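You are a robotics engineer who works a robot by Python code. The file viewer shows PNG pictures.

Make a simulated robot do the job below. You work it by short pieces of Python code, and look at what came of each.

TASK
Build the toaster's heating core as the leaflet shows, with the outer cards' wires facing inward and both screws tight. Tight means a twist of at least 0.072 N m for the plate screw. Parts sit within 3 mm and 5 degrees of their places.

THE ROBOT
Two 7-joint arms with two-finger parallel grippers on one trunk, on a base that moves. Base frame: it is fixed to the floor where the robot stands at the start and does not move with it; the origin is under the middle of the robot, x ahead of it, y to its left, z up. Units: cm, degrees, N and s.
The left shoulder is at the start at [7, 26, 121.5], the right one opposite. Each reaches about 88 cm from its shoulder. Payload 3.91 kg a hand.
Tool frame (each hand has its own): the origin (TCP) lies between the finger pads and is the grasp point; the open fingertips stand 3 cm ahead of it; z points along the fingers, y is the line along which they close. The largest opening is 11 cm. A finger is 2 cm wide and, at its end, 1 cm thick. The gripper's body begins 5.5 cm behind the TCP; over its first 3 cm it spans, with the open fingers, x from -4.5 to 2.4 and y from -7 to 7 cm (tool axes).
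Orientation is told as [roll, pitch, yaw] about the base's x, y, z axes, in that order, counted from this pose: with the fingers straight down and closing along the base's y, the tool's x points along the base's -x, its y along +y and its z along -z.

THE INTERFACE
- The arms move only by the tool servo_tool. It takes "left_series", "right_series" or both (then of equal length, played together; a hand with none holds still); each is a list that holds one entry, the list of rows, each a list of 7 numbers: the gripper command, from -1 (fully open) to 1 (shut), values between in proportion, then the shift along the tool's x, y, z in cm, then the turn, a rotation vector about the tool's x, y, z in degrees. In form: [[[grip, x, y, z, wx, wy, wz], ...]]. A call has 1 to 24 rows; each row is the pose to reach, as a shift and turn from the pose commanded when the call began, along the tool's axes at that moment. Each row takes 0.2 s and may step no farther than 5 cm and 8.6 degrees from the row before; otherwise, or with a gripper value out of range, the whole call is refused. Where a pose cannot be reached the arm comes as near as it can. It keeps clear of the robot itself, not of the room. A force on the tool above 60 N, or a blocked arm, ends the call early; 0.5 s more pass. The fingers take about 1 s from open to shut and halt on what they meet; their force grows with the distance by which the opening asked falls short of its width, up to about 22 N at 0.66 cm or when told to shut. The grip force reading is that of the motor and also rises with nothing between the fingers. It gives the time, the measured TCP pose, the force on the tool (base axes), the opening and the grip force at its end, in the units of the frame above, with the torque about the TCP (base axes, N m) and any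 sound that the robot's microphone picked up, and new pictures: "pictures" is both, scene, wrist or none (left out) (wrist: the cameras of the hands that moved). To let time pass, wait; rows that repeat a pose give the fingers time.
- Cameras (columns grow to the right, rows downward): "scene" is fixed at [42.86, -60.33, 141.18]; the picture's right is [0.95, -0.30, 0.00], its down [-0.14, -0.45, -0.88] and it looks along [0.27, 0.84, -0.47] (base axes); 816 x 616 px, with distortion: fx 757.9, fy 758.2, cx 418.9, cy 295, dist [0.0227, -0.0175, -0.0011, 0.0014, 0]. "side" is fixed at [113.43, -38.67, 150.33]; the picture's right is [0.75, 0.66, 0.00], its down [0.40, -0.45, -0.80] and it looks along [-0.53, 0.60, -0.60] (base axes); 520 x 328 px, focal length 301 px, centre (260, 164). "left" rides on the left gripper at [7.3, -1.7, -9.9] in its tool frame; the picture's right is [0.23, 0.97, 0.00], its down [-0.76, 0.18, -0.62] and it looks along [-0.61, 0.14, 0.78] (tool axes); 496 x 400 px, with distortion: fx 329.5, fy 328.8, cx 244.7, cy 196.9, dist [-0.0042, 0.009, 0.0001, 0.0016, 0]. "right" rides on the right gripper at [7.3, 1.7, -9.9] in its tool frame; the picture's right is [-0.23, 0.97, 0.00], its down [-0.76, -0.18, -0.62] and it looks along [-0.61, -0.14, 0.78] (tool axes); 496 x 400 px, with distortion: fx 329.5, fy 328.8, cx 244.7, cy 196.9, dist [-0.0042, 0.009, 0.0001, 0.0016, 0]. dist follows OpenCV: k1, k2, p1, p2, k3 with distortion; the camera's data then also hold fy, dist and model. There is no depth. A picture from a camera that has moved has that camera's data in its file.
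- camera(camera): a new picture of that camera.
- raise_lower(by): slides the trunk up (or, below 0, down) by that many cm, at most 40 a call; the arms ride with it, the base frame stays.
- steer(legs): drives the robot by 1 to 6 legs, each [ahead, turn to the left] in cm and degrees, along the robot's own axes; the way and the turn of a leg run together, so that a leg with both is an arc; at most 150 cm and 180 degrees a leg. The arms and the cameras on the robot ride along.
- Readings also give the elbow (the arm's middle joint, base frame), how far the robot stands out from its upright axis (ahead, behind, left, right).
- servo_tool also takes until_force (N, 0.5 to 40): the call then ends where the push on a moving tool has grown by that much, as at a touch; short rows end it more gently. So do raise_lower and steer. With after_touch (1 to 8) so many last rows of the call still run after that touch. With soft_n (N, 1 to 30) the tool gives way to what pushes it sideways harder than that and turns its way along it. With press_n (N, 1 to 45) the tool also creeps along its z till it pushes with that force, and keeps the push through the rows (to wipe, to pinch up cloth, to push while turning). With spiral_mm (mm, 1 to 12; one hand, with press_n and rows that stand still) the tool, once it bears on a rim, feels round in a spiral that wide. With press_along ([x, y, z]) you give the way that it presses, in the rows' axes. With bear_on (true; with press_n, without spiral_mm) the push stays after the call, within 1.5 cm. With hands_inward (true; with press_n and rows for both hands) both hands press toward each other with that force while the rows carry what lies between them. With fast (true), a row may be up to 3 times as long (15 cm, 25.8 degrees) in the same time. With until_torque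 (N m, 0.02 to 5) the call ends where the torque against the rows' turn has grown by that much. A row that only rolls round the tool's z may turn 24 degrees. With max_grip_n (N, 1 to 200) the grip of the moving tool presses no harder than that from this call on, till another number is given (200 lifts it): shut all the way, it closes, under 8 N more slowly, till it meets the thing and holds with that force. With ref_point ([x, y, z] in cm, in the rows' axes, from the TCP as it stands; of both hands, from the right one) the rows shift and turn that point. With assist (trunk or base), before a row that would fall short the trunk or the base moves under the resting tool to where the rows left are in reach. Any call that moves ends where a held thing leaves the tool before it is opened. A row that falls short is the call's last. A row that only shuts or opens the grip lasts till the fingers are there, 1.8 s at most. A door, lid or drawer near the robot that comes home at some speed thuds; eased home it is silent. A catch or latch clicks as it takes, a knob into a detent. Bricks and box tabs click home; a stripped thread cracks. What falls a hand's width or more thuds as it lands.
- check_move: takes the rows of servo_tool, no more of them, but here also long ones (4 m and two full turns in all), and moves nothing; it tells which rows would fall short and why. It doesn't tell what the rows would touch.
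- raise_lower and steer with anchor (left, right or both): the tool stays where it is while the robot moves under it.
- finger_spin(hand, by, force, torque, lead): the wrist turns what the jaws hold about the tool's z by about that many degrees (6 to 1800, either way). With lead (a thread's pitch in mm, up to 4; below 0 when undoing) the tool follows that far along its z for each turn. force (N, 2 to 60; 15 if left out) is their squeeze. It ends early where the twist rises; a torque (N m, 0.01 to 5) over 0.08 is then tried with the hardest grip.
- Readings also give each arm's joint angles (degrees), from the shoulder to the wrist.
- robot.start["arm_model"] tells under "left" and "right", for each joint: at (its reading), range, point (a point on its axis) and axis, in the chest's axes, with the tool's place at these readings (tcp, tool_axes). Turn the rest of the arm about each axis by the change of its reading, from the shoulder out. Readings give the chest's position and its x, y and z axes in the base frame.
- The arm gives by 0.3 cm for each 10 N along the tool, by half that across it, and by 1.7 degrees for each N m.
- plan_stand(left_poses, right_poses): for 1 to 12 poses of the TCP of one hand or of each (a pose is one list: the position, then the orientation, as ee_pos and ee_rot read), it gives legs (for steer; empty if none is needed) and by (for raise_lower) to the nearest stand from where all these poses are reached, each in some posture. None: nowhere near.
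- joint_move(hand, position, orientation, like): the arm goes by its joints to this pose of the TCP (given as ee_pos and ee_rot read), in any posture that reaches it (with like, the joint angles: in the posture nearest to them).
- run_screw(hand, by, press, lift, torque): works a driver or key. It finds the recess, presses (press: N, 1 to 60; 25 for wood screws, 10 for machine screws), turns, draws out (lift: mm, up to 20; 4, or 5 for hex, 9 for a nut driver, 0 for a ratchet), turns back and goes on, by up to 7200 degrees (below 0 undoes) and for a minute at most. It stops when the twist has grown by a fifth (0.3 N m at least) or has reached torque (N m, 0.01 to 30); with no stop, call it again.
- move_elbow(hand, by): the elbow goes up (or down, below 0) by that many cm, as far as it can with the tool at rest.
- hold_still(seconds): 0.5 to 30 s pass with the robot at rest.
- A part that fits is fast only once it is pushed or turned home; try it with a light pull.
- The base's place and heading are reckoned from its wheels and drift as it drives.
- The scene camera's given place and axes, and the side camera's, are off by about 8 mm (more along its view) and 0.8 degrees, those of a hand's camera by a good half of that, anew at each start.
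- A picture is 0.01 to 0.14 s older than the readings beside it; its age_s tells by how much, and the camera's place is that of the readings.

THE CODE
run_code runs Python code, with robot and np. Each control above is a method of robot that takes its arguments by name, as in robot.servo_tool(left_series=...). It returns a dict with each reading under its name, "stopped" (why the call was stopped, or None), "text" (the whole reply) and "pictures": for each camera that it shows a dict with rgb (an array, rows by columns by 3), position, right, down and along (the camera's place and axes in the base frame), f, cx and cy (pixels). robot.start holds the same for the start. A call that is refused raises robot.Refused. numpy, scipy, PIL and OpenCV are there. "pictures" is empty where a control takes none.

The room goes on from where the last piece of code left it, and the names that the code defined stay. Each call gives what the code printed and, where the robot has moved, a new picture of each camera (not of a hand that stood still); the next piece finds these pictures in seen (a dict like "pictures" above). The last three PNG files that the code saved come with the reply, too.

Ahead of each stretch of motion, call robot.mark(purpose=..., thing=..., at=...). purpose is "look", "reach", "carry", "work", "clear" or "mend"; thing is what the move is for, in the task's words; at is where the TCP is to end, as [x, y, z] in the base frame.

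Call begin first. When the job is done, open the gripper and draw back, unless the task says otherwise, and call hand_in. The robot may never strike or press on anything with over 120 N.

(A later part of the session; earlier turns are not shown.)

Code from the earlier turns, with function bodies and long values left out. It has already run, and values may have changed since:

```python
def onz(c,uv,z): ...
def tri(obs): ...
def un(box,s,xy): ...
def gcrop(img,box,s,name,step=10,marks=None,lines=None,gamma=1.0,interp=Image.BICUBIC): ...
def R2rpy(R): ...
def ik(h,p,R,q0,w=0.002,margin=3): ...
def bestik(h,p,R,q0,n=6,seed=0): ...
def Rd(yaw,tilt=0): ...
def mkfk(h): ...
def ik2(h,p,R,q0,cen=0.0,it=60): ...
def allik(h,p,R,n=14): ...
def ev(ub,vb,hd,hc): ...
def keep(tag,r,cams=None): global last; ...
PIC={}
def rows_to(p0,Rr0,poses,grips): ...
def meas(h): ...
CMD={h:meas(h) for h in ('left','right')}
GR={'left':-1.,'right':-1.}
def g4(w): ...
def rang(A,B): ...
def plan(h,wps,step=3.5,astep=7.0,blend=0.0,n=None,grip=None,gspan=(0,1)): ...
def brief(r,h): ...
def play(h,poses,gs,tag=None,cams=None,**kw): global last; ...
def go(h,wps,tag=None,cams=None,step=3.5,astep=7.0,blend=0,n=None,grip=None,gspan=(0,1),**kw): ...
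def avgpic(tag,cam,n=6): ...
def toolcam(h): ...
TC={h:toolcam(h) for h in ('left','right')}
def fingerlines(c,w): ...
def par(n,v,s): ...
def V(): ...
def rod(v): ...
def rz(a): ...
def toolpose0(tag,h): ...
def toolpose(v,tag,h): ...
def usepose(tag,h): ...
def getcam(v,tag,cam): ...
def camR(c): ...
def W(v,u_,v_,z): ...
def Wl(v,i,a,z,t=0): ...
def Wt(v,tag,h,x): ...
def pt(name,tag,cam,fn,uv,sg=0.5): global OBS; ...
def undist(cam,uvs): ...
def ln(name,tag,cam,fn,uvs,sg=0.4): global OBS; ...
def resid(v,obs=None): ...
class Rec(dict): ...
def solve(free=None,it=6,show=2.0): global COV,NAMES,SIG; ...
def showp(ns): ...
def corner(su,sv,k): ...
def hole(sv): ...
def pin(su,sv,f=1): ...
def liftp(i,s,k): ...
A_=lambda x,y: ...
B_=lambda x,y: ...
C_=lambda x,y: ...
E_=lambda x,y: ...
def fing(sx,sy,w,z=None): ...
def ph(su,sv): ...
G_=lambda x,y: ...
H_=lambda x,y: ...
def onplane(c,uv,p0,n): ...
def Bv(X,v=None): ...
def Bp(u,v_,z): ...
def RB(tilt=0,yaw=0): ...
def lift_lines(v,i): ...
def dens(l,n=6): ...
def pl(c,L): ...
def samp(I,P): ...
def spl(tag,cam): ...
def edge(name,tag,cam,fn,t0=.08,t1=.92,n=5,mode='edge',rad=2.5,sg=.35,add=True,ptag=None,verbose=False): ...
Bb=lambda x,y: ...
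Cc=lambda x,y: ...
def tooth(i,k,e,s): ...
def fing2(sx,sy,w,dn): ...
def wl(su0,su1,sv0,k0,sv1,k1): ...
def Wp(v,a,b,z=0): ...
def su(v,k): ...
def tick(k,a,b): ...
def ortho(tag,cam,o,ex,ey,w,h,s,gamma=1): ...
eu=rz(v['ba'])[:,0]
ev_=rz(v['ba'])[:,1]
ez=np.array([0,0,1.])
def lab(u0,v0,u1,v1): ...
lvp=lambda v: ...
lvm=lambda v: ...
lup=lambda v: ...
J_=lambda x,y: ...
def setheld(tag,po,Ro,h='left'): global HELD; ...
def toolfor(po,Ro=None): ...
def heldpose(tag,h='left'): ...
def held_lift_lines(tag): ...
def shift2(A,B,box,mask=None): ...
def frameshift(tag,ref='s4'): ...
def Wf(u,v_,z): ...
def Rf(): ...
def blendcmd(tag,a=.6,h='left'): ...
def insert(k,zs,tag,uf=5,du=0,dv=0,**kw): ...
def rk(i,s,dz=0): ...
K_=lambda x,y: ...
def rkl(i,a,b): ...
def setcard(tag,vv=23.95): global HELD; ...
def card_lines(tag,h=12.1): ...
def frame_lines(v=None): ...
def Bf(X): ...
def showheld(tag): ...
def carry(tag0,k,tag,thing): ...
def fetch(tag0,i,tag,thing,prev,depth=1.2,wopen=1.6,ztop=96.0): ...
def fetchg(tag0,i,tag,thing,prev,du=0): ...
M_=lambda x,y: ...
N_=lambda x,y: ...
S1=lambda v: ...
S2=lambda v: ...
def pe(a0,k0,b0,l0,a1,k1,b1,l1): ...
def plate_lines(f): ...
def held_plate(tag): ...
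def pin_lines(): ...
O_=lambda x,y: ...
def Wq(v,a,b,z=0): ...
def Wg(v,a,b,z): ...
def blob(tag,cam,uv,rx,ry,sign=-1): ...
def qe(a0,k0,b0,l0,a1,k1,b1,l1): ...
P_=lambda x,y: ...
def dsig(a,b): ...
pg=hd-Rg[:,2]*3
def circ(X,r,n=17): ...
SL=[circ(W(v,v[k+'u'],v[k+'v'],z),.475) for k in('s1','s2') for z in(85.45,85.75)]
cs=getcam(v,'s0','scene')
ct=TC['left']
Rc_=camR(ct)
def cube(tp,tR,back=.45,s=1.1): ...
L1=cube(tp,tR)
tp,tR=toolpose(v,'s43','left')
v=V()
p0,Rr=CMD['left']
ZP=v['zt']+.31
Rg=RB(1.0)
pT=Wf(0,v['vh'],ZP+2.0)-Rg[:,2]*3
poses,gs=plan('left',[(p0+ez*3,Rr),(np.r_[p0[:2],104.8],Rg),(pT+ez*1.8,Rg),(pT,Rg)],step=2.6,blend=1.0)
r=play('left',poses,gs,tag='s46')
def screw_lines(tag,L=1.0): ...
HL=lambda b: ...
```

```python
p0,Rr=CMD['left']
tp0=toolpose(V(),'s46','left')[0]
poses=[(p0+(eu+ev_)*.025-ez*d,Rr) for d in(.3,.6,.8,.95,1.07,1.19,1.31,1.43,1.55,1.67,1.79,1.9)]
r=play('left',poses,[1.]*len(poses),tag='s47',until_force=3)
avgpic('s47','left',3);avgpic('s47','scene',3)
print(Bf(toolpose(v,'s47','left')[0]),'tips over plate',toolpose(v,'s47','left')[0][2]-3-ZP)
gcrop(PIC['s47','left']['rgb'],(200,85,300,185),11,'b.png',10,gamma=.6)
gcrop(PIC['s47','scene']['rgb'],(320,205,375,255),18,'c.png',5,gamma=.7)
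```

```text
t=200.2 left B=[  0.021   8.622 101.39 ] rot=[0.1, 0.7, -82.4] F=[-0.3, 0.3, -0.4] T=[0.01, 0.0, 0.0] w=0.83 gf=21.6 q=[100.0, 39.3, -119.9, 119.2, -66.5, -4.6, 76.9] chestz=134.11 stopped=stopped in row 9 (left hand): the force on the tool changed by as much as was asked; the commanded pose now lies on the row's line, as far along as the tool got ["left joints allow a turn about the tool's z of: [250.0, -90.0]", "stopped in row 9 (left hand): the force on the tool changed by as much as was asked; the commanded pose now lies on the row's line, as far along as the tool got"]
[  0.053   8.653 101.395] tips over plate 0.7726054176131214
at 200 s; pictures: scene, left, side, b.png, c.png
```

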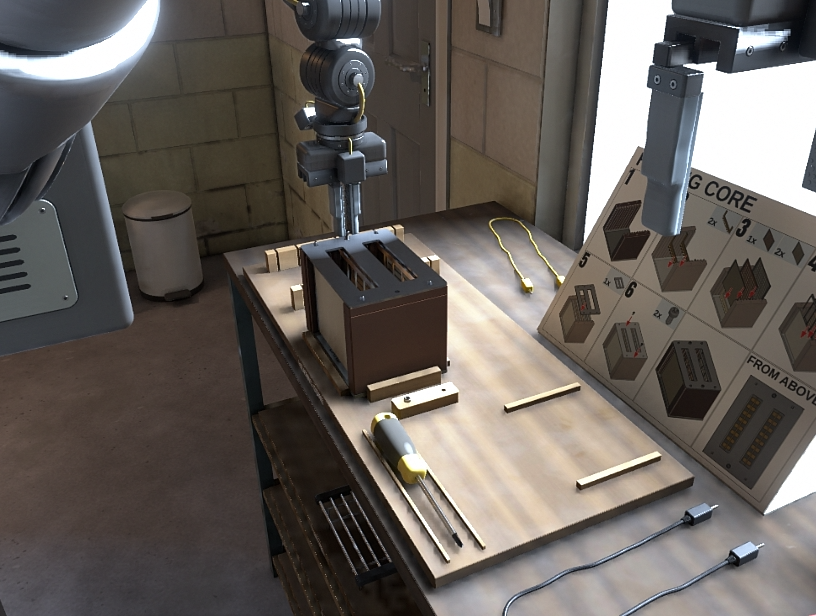

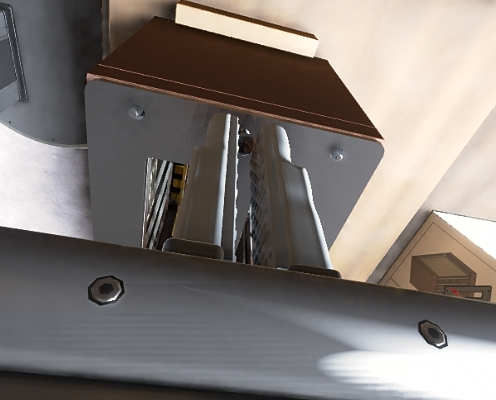

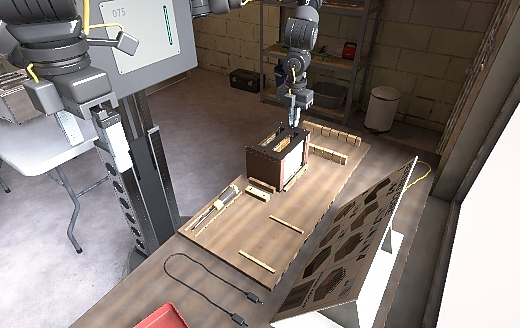

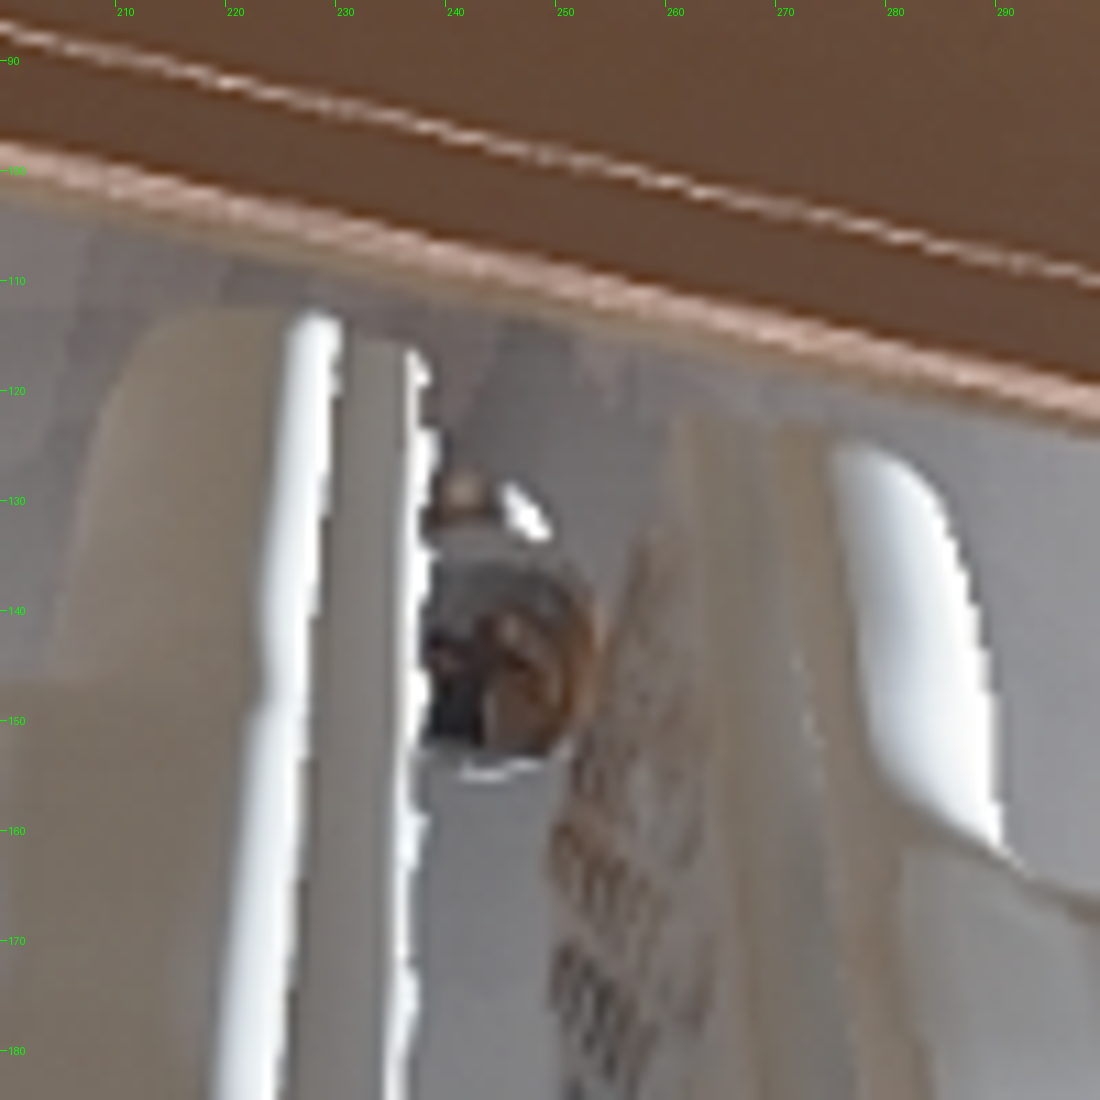

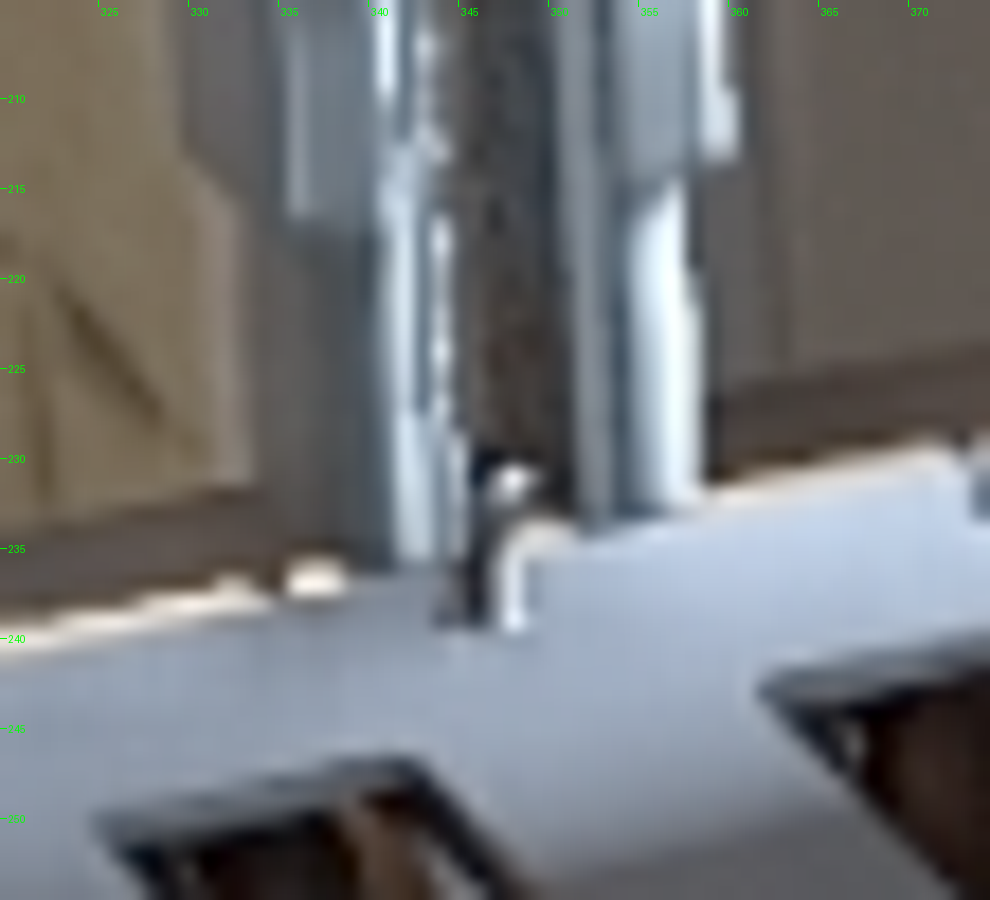

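```python
robot.mark(purpose='work',thing='plate screw',at=list(map(float,meas('left')[0]-ez*.16)))
r=robot.finger_spin(hand='left',by=720,lead=0.8,force=15)
last=r;brief(r,'left');keep('s48',r,['left','scene','side'])
avgpic('s48','left',3);avgpic('s48','scene',3)
print(Bf(toolpose(v,'s48','left')[0]),'tips over plate',toolpose(v,'s48','left')[0][2]-3-ZP)
gcrop(PIC['s48','left']['rgb'],(200,85,300,185),11,'b.png',10,gamma=.6)
gcrop(PIC['s48','scene']['rgb'],(320,205,375,255),18,'c.png',5,gamma=.7)
```

```text
t=218.4 left B=[  0.125   8.719 101.49 ] rot=[-0.8, 0.4, -132.6] F=[-0.2, 0.4, 0.9] T=[-0.01, -0.03, 0.03] w=0.02 gf=11.6 q=[96.3, 41.0, -112.8, 119.2, -72.3, -4.9, 26.3] chestz=133.97 stopped=the grip shut on nothing ['fingers rolled: 230.0', 'strokes: 2', 'stopped: the grip shut on nothing']
[  0.044   8.707 101.456] tips over plate 0.8329333939742014
at 218 s; pictures: scene, left, side, b.png, c.png
```

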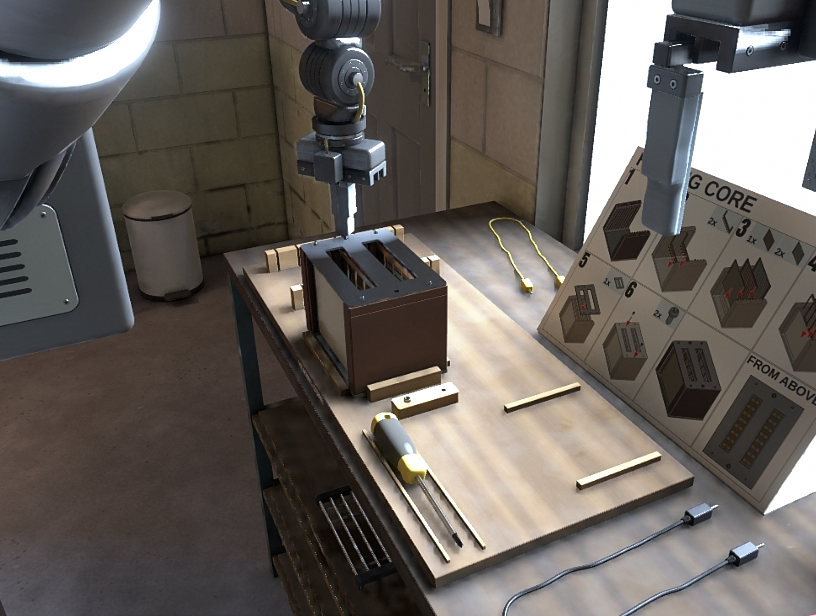

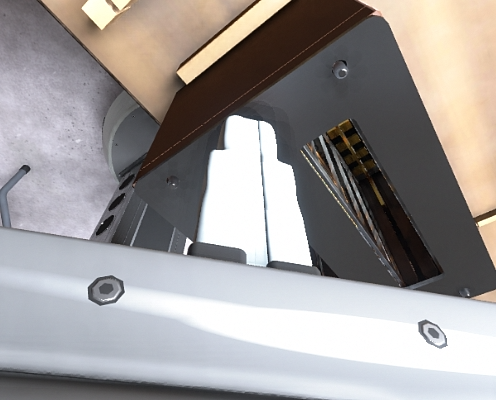

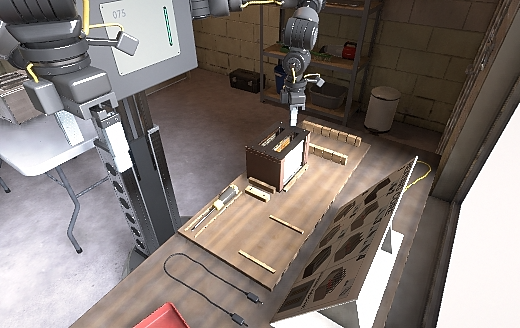

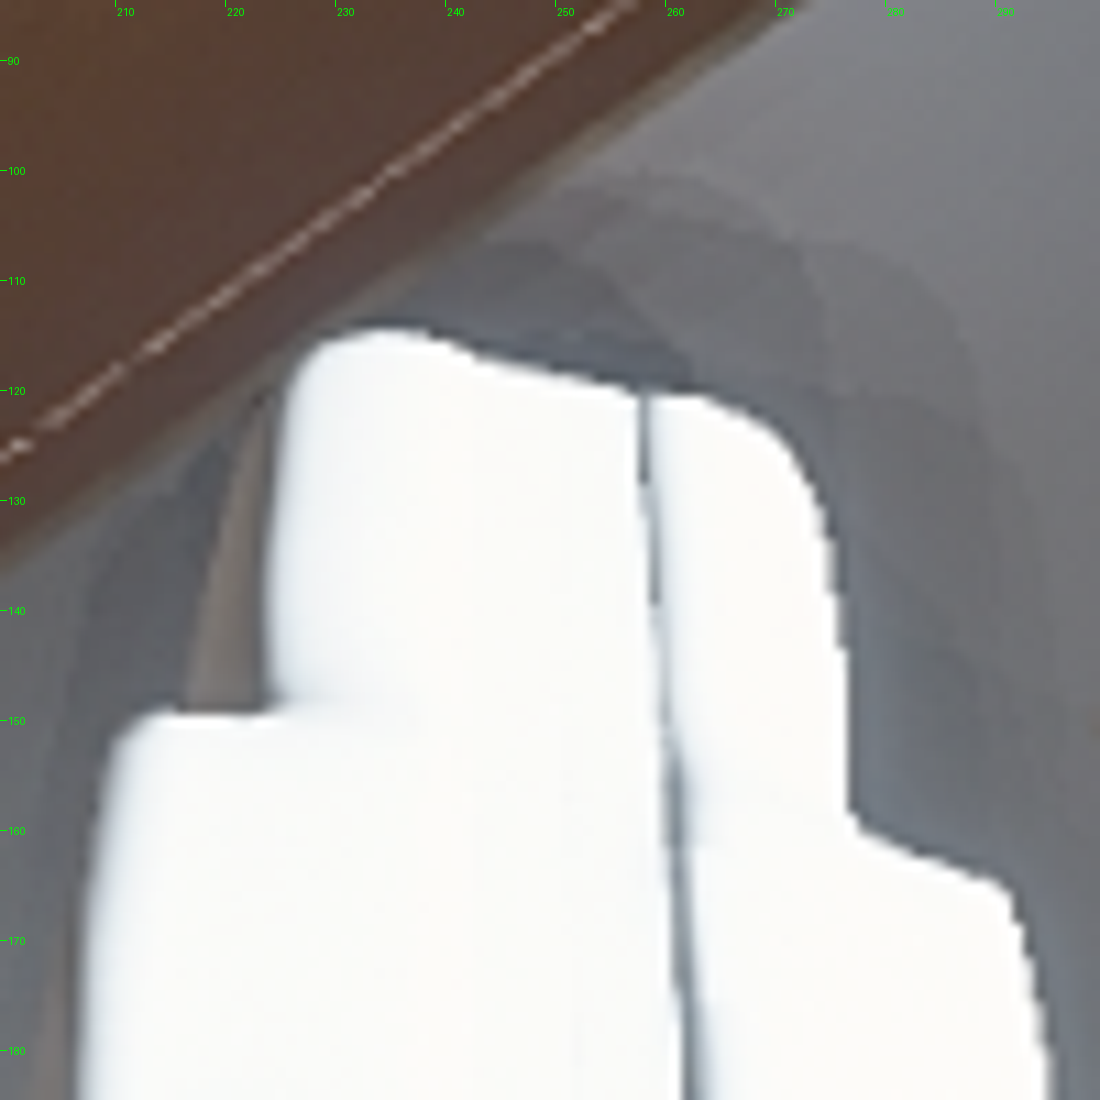

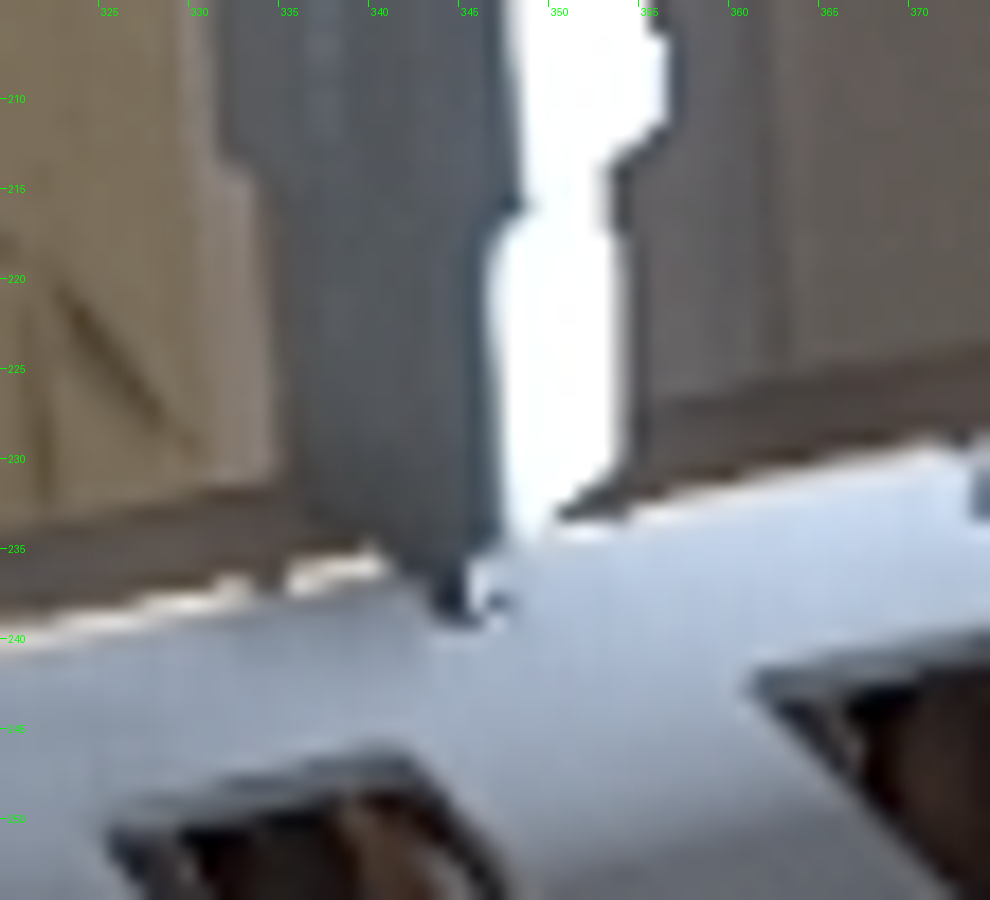

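```python
CMD['left']=toolpose(V(),'s48','left');p0,Rr=CMD['left'];GR['left']=1.
robot.mark(purpose='mend',thing='plate screw',at=list(map(float,p0+ez*.3)))
r=play('left',[(p0+ez*.3,Rr),(p0+ez*.3,Rr),(p0+ez*.3,Rr)],[1.,g4(2.4),g4(2.4)],tag='s49')
avgpic('s49','left',3);avgpic('s49','scene',4)
gcrop(PIC['s49','left']['rgb'],(200,85,300,185),11,'a.png',10,gamma=.7,lines=pl(getcam(v,'s49','left'),HL(1)+[circ(Wf(0,v['vh'],ZP+z),.46) for z in(.4,.7)]))
gcrop(PIC['s49','left']['rgb'],(200,85,300,185),11,'b.png',10,gamma=.7)
gcrop(PIC['s49','scene']['rgb'],(320,205,375,255),18,'c.png',5,gamma=.7)
```

```text
t=219.5 left B=[ -0.039   8.62  101.79 ] rot=[-0.8, 0.3, -132.6] F=[-0.8, 0.0, -0.2] T=[-0.01, 0.02, -0.01] w=2.4 gf=0.1 q=[96.6, 41.0, -112.6, 119.4, -72.5, -4.5, 26.5] chestz=133.97 stopped=None ["left joints allow a turn about the tool's z of: [200.0, -140.0]"]
at 220 s; pictures: scene, left, side, a.png, b.png, c.png
```

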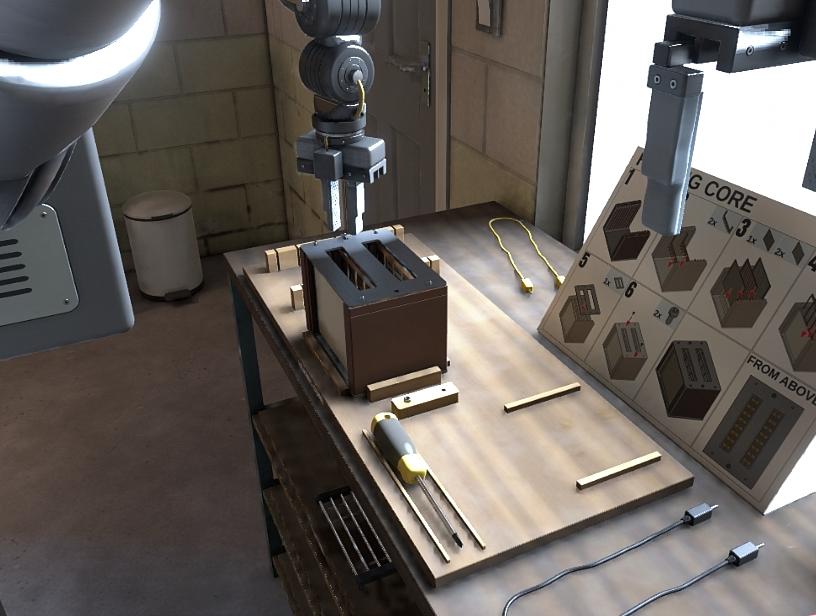

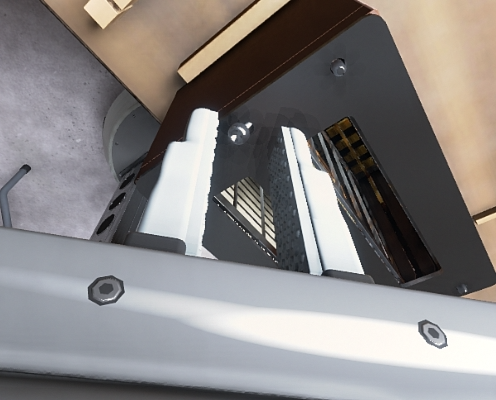

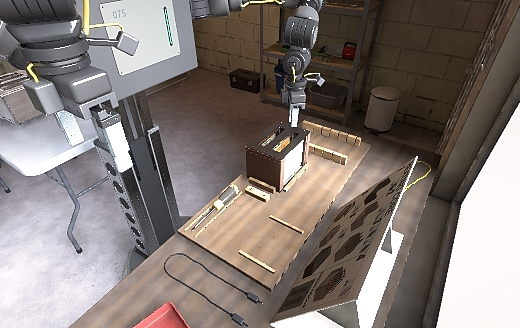

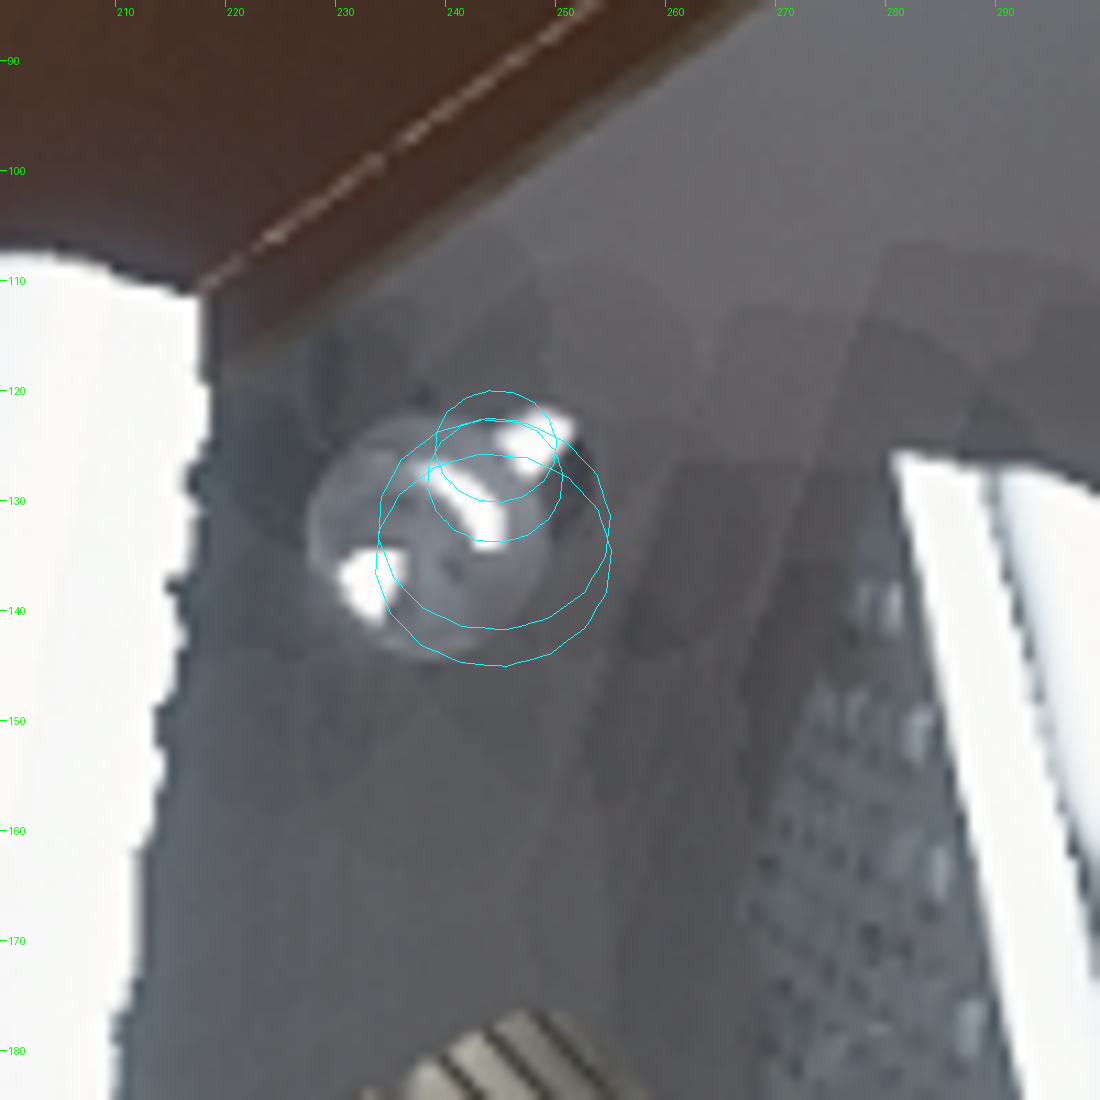

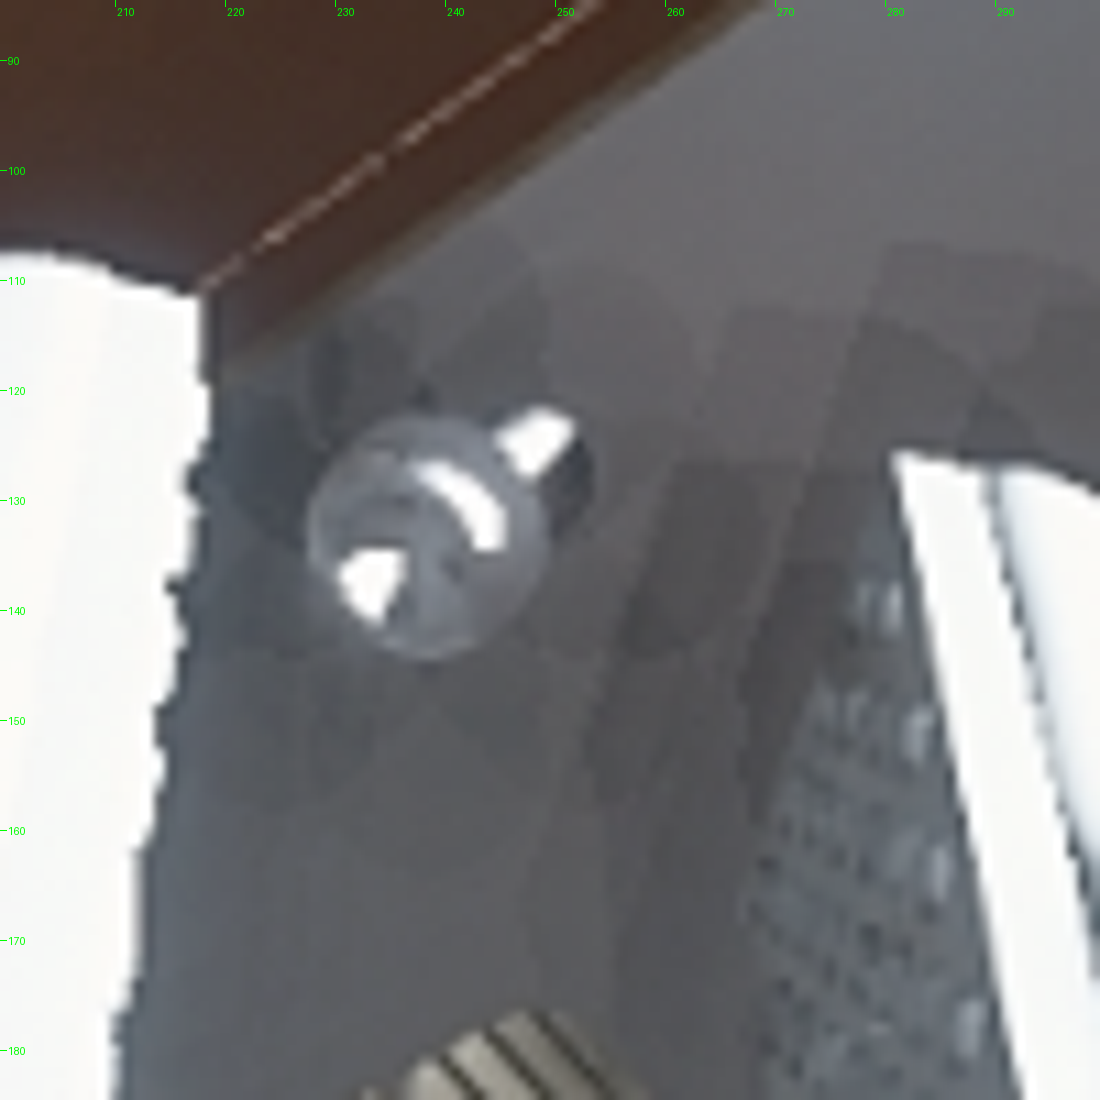

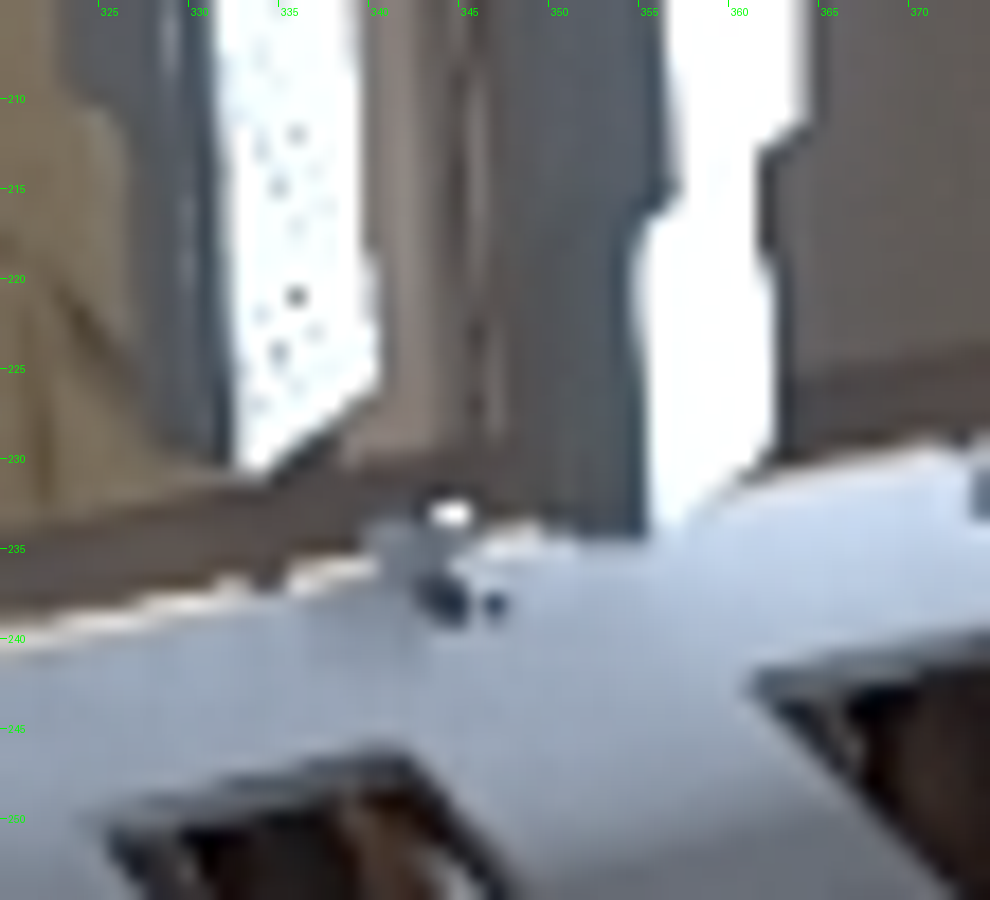

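```python
frameshift('s49')
v=V();t='s49';cl=getcam(v,t,'left');cs=getcam(v,t,'scene')
Q_=lambda x,y:un((200,85),11,(x,y));T_=lambda x,y:un((320,205),18,(x,y))
X,res=tri([(cl,Q_(427,538)),(cs,T_(418,540))]);print('head',Bf(X)-[0,v['vh'],ZP],res)
tp,tR=toolpose(v,t,'left');print('in tool',tR.T@(X-tp),'hole in tool',tR.T@(Wf(0,v['vh'],ZP)-tp))
print('hole from picture',Bf(onz(cl,Q_(525,482),ZP))-[0,v['vh'],ZP])
gcrop(PIC[t,'left']['rgb'],(100,0,496,320),3,'a.png',20,gamma=.7,lines=pl(cl,plate_lines(lambda a,b:Wf(a,b,ZP))))
gcrop(PIC[t,'left']['rgb'],(220,112,262,152),26,'b.png',5,gamma=.6)
```

```text
(388, 288, 405, 297) fail
s49 (342, 294, 372, 314) px [1.8  0.47] cc 0.629 duv [ 0.151 -0.203]
s49 (424, 281, 450, 294) px [-3.53  2.37] cc 0.79 duv [-0.675 -0.368]
s49 (338, 237, 356, 244) px [4.74 2.45] cc 0.535 duv [ 0.299 -1.073]
s49 (298, 241, 324, 258) px [-1.51 -2.08] cc 0.582 duv [0.027 0.744]
head [-0.279  0.2    0.537] [array([-1.9,  0.6]), array([0.6, 0.1])]
in tool [-0.131 -0.308  3.632] hole in tool [-0.048  0.031  4.164]
hole from picture [ 0.095 -0.075  0.   ]
at 220 s; pictures: a.png, b.png
```

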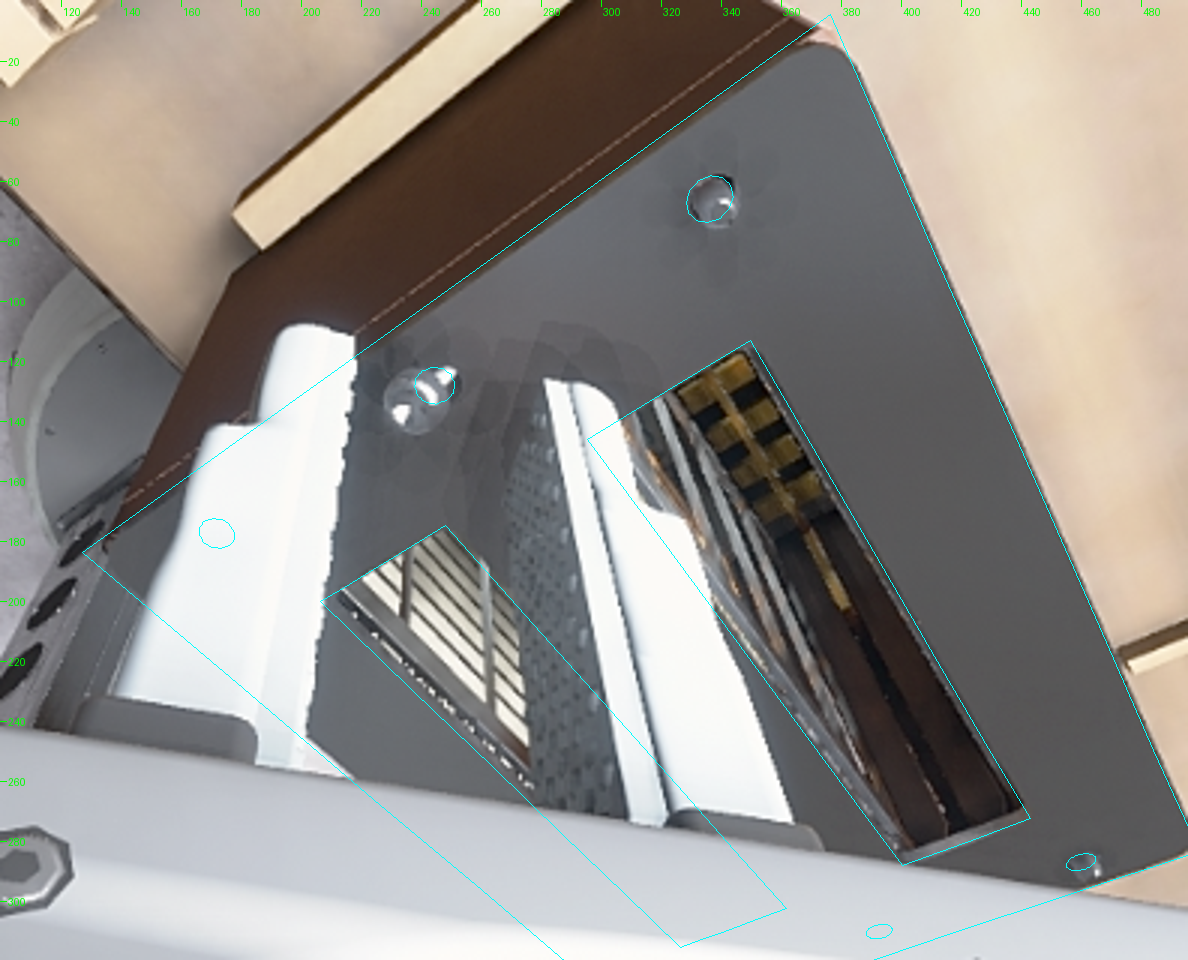

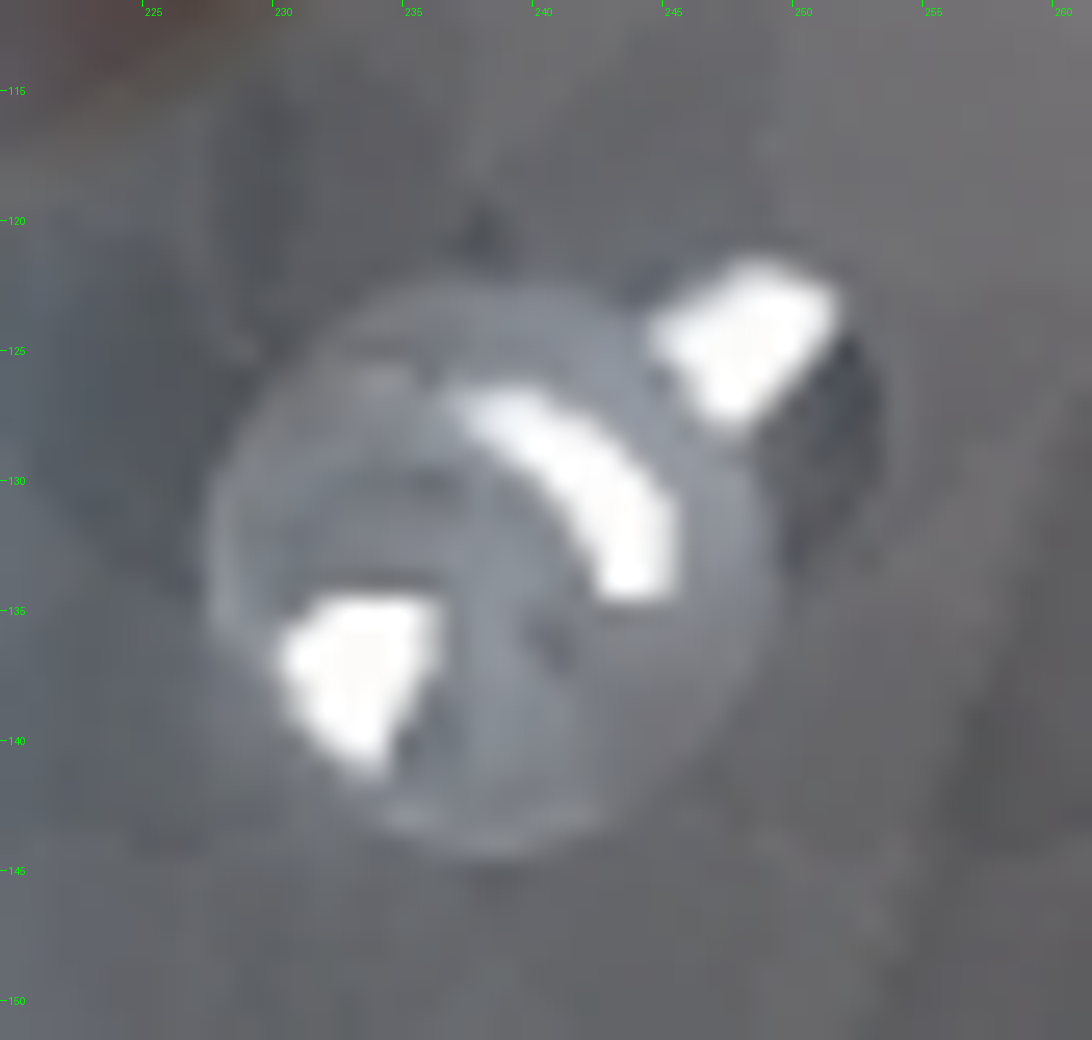

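```python
blendcmd('s49',.6)
def RV(yaw): return Rd(yaw,0)
yaw=-132.6
pT=Wf(-.03,v['vh']+.02,ZP+.22+3)
robot.mark(purpose='mend',thing='plate screw',at=list(map(float,pT)))
poses,gs=plan('left',[(pT,RV(yaw))],n=3)
r=play('left',poses+[poses[-1]],gs+[gs[-1]],tag='s50')
avgpic('s50','left',3);avgpic('s50','scene',3)
print('tips',toolpose(v,'s50','left')[0][2]-3-ZP,Bf(toolpose(v,'s50','left')[0]))
gcrop(PIC['s50','left']['rgb'],(215,110,275,170),18,'a.png',5,gamma=.6,lines=pl(getcam(v,'s50','left'),HL(1)))
r=play('left',[poses[-1]]*2,[1.,1.],tag='s51',max_grip_n=7)
avgpic('s51','left',3);avgpic('s51','scene',3)
gcrop(PIC['s51','left']['rgb'],(215,110,275,170),18,'b.png',5,gamma=.6,lines=pl(getcam(v,'s51','left'),HL(1)))
gcrop(PIC['s51','scene']['rgb'],(320,205,375,255),18,'c.png',5,gamma=.7)
```

```text
t=220.6 left B=[ -0.209   8.633 100.81 ] rot=[-0.1, 0.1, -132.5] F=[-0.5, -0.6, 0.7] T=[-0.01, -0.01, 0.02] w=2.4 gf=0.1 q=[95.2, 41.4, -112.7, 119.1, -71.4, -5.9, 25.7] chestz=133.97 stopped=None ["left joints allow a turn about the tool's z of: [200.0, -140.0]"]
tips 0.16385229567615056 [ -0.149   8.612 100.787]
t=222.3 left B=[ -0.204   8.672 100.82 ] rot=[-0.2, 0.0, -132.5] F=[0.5, -0.3, -0.6] T=[-0.01, 0.0, 0.0] w=0.81 gf=13.3 q=[95.2, 41.4, -112.6, 119.0, -71.5, -5.8, 25.7] chestz=133.97 stopped=None ["left joints allow a turn about the tool's z of: [200.0, -140.0]"]
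at 222 s; pictures: scene, left, side, a.png, b.png, c.png
```

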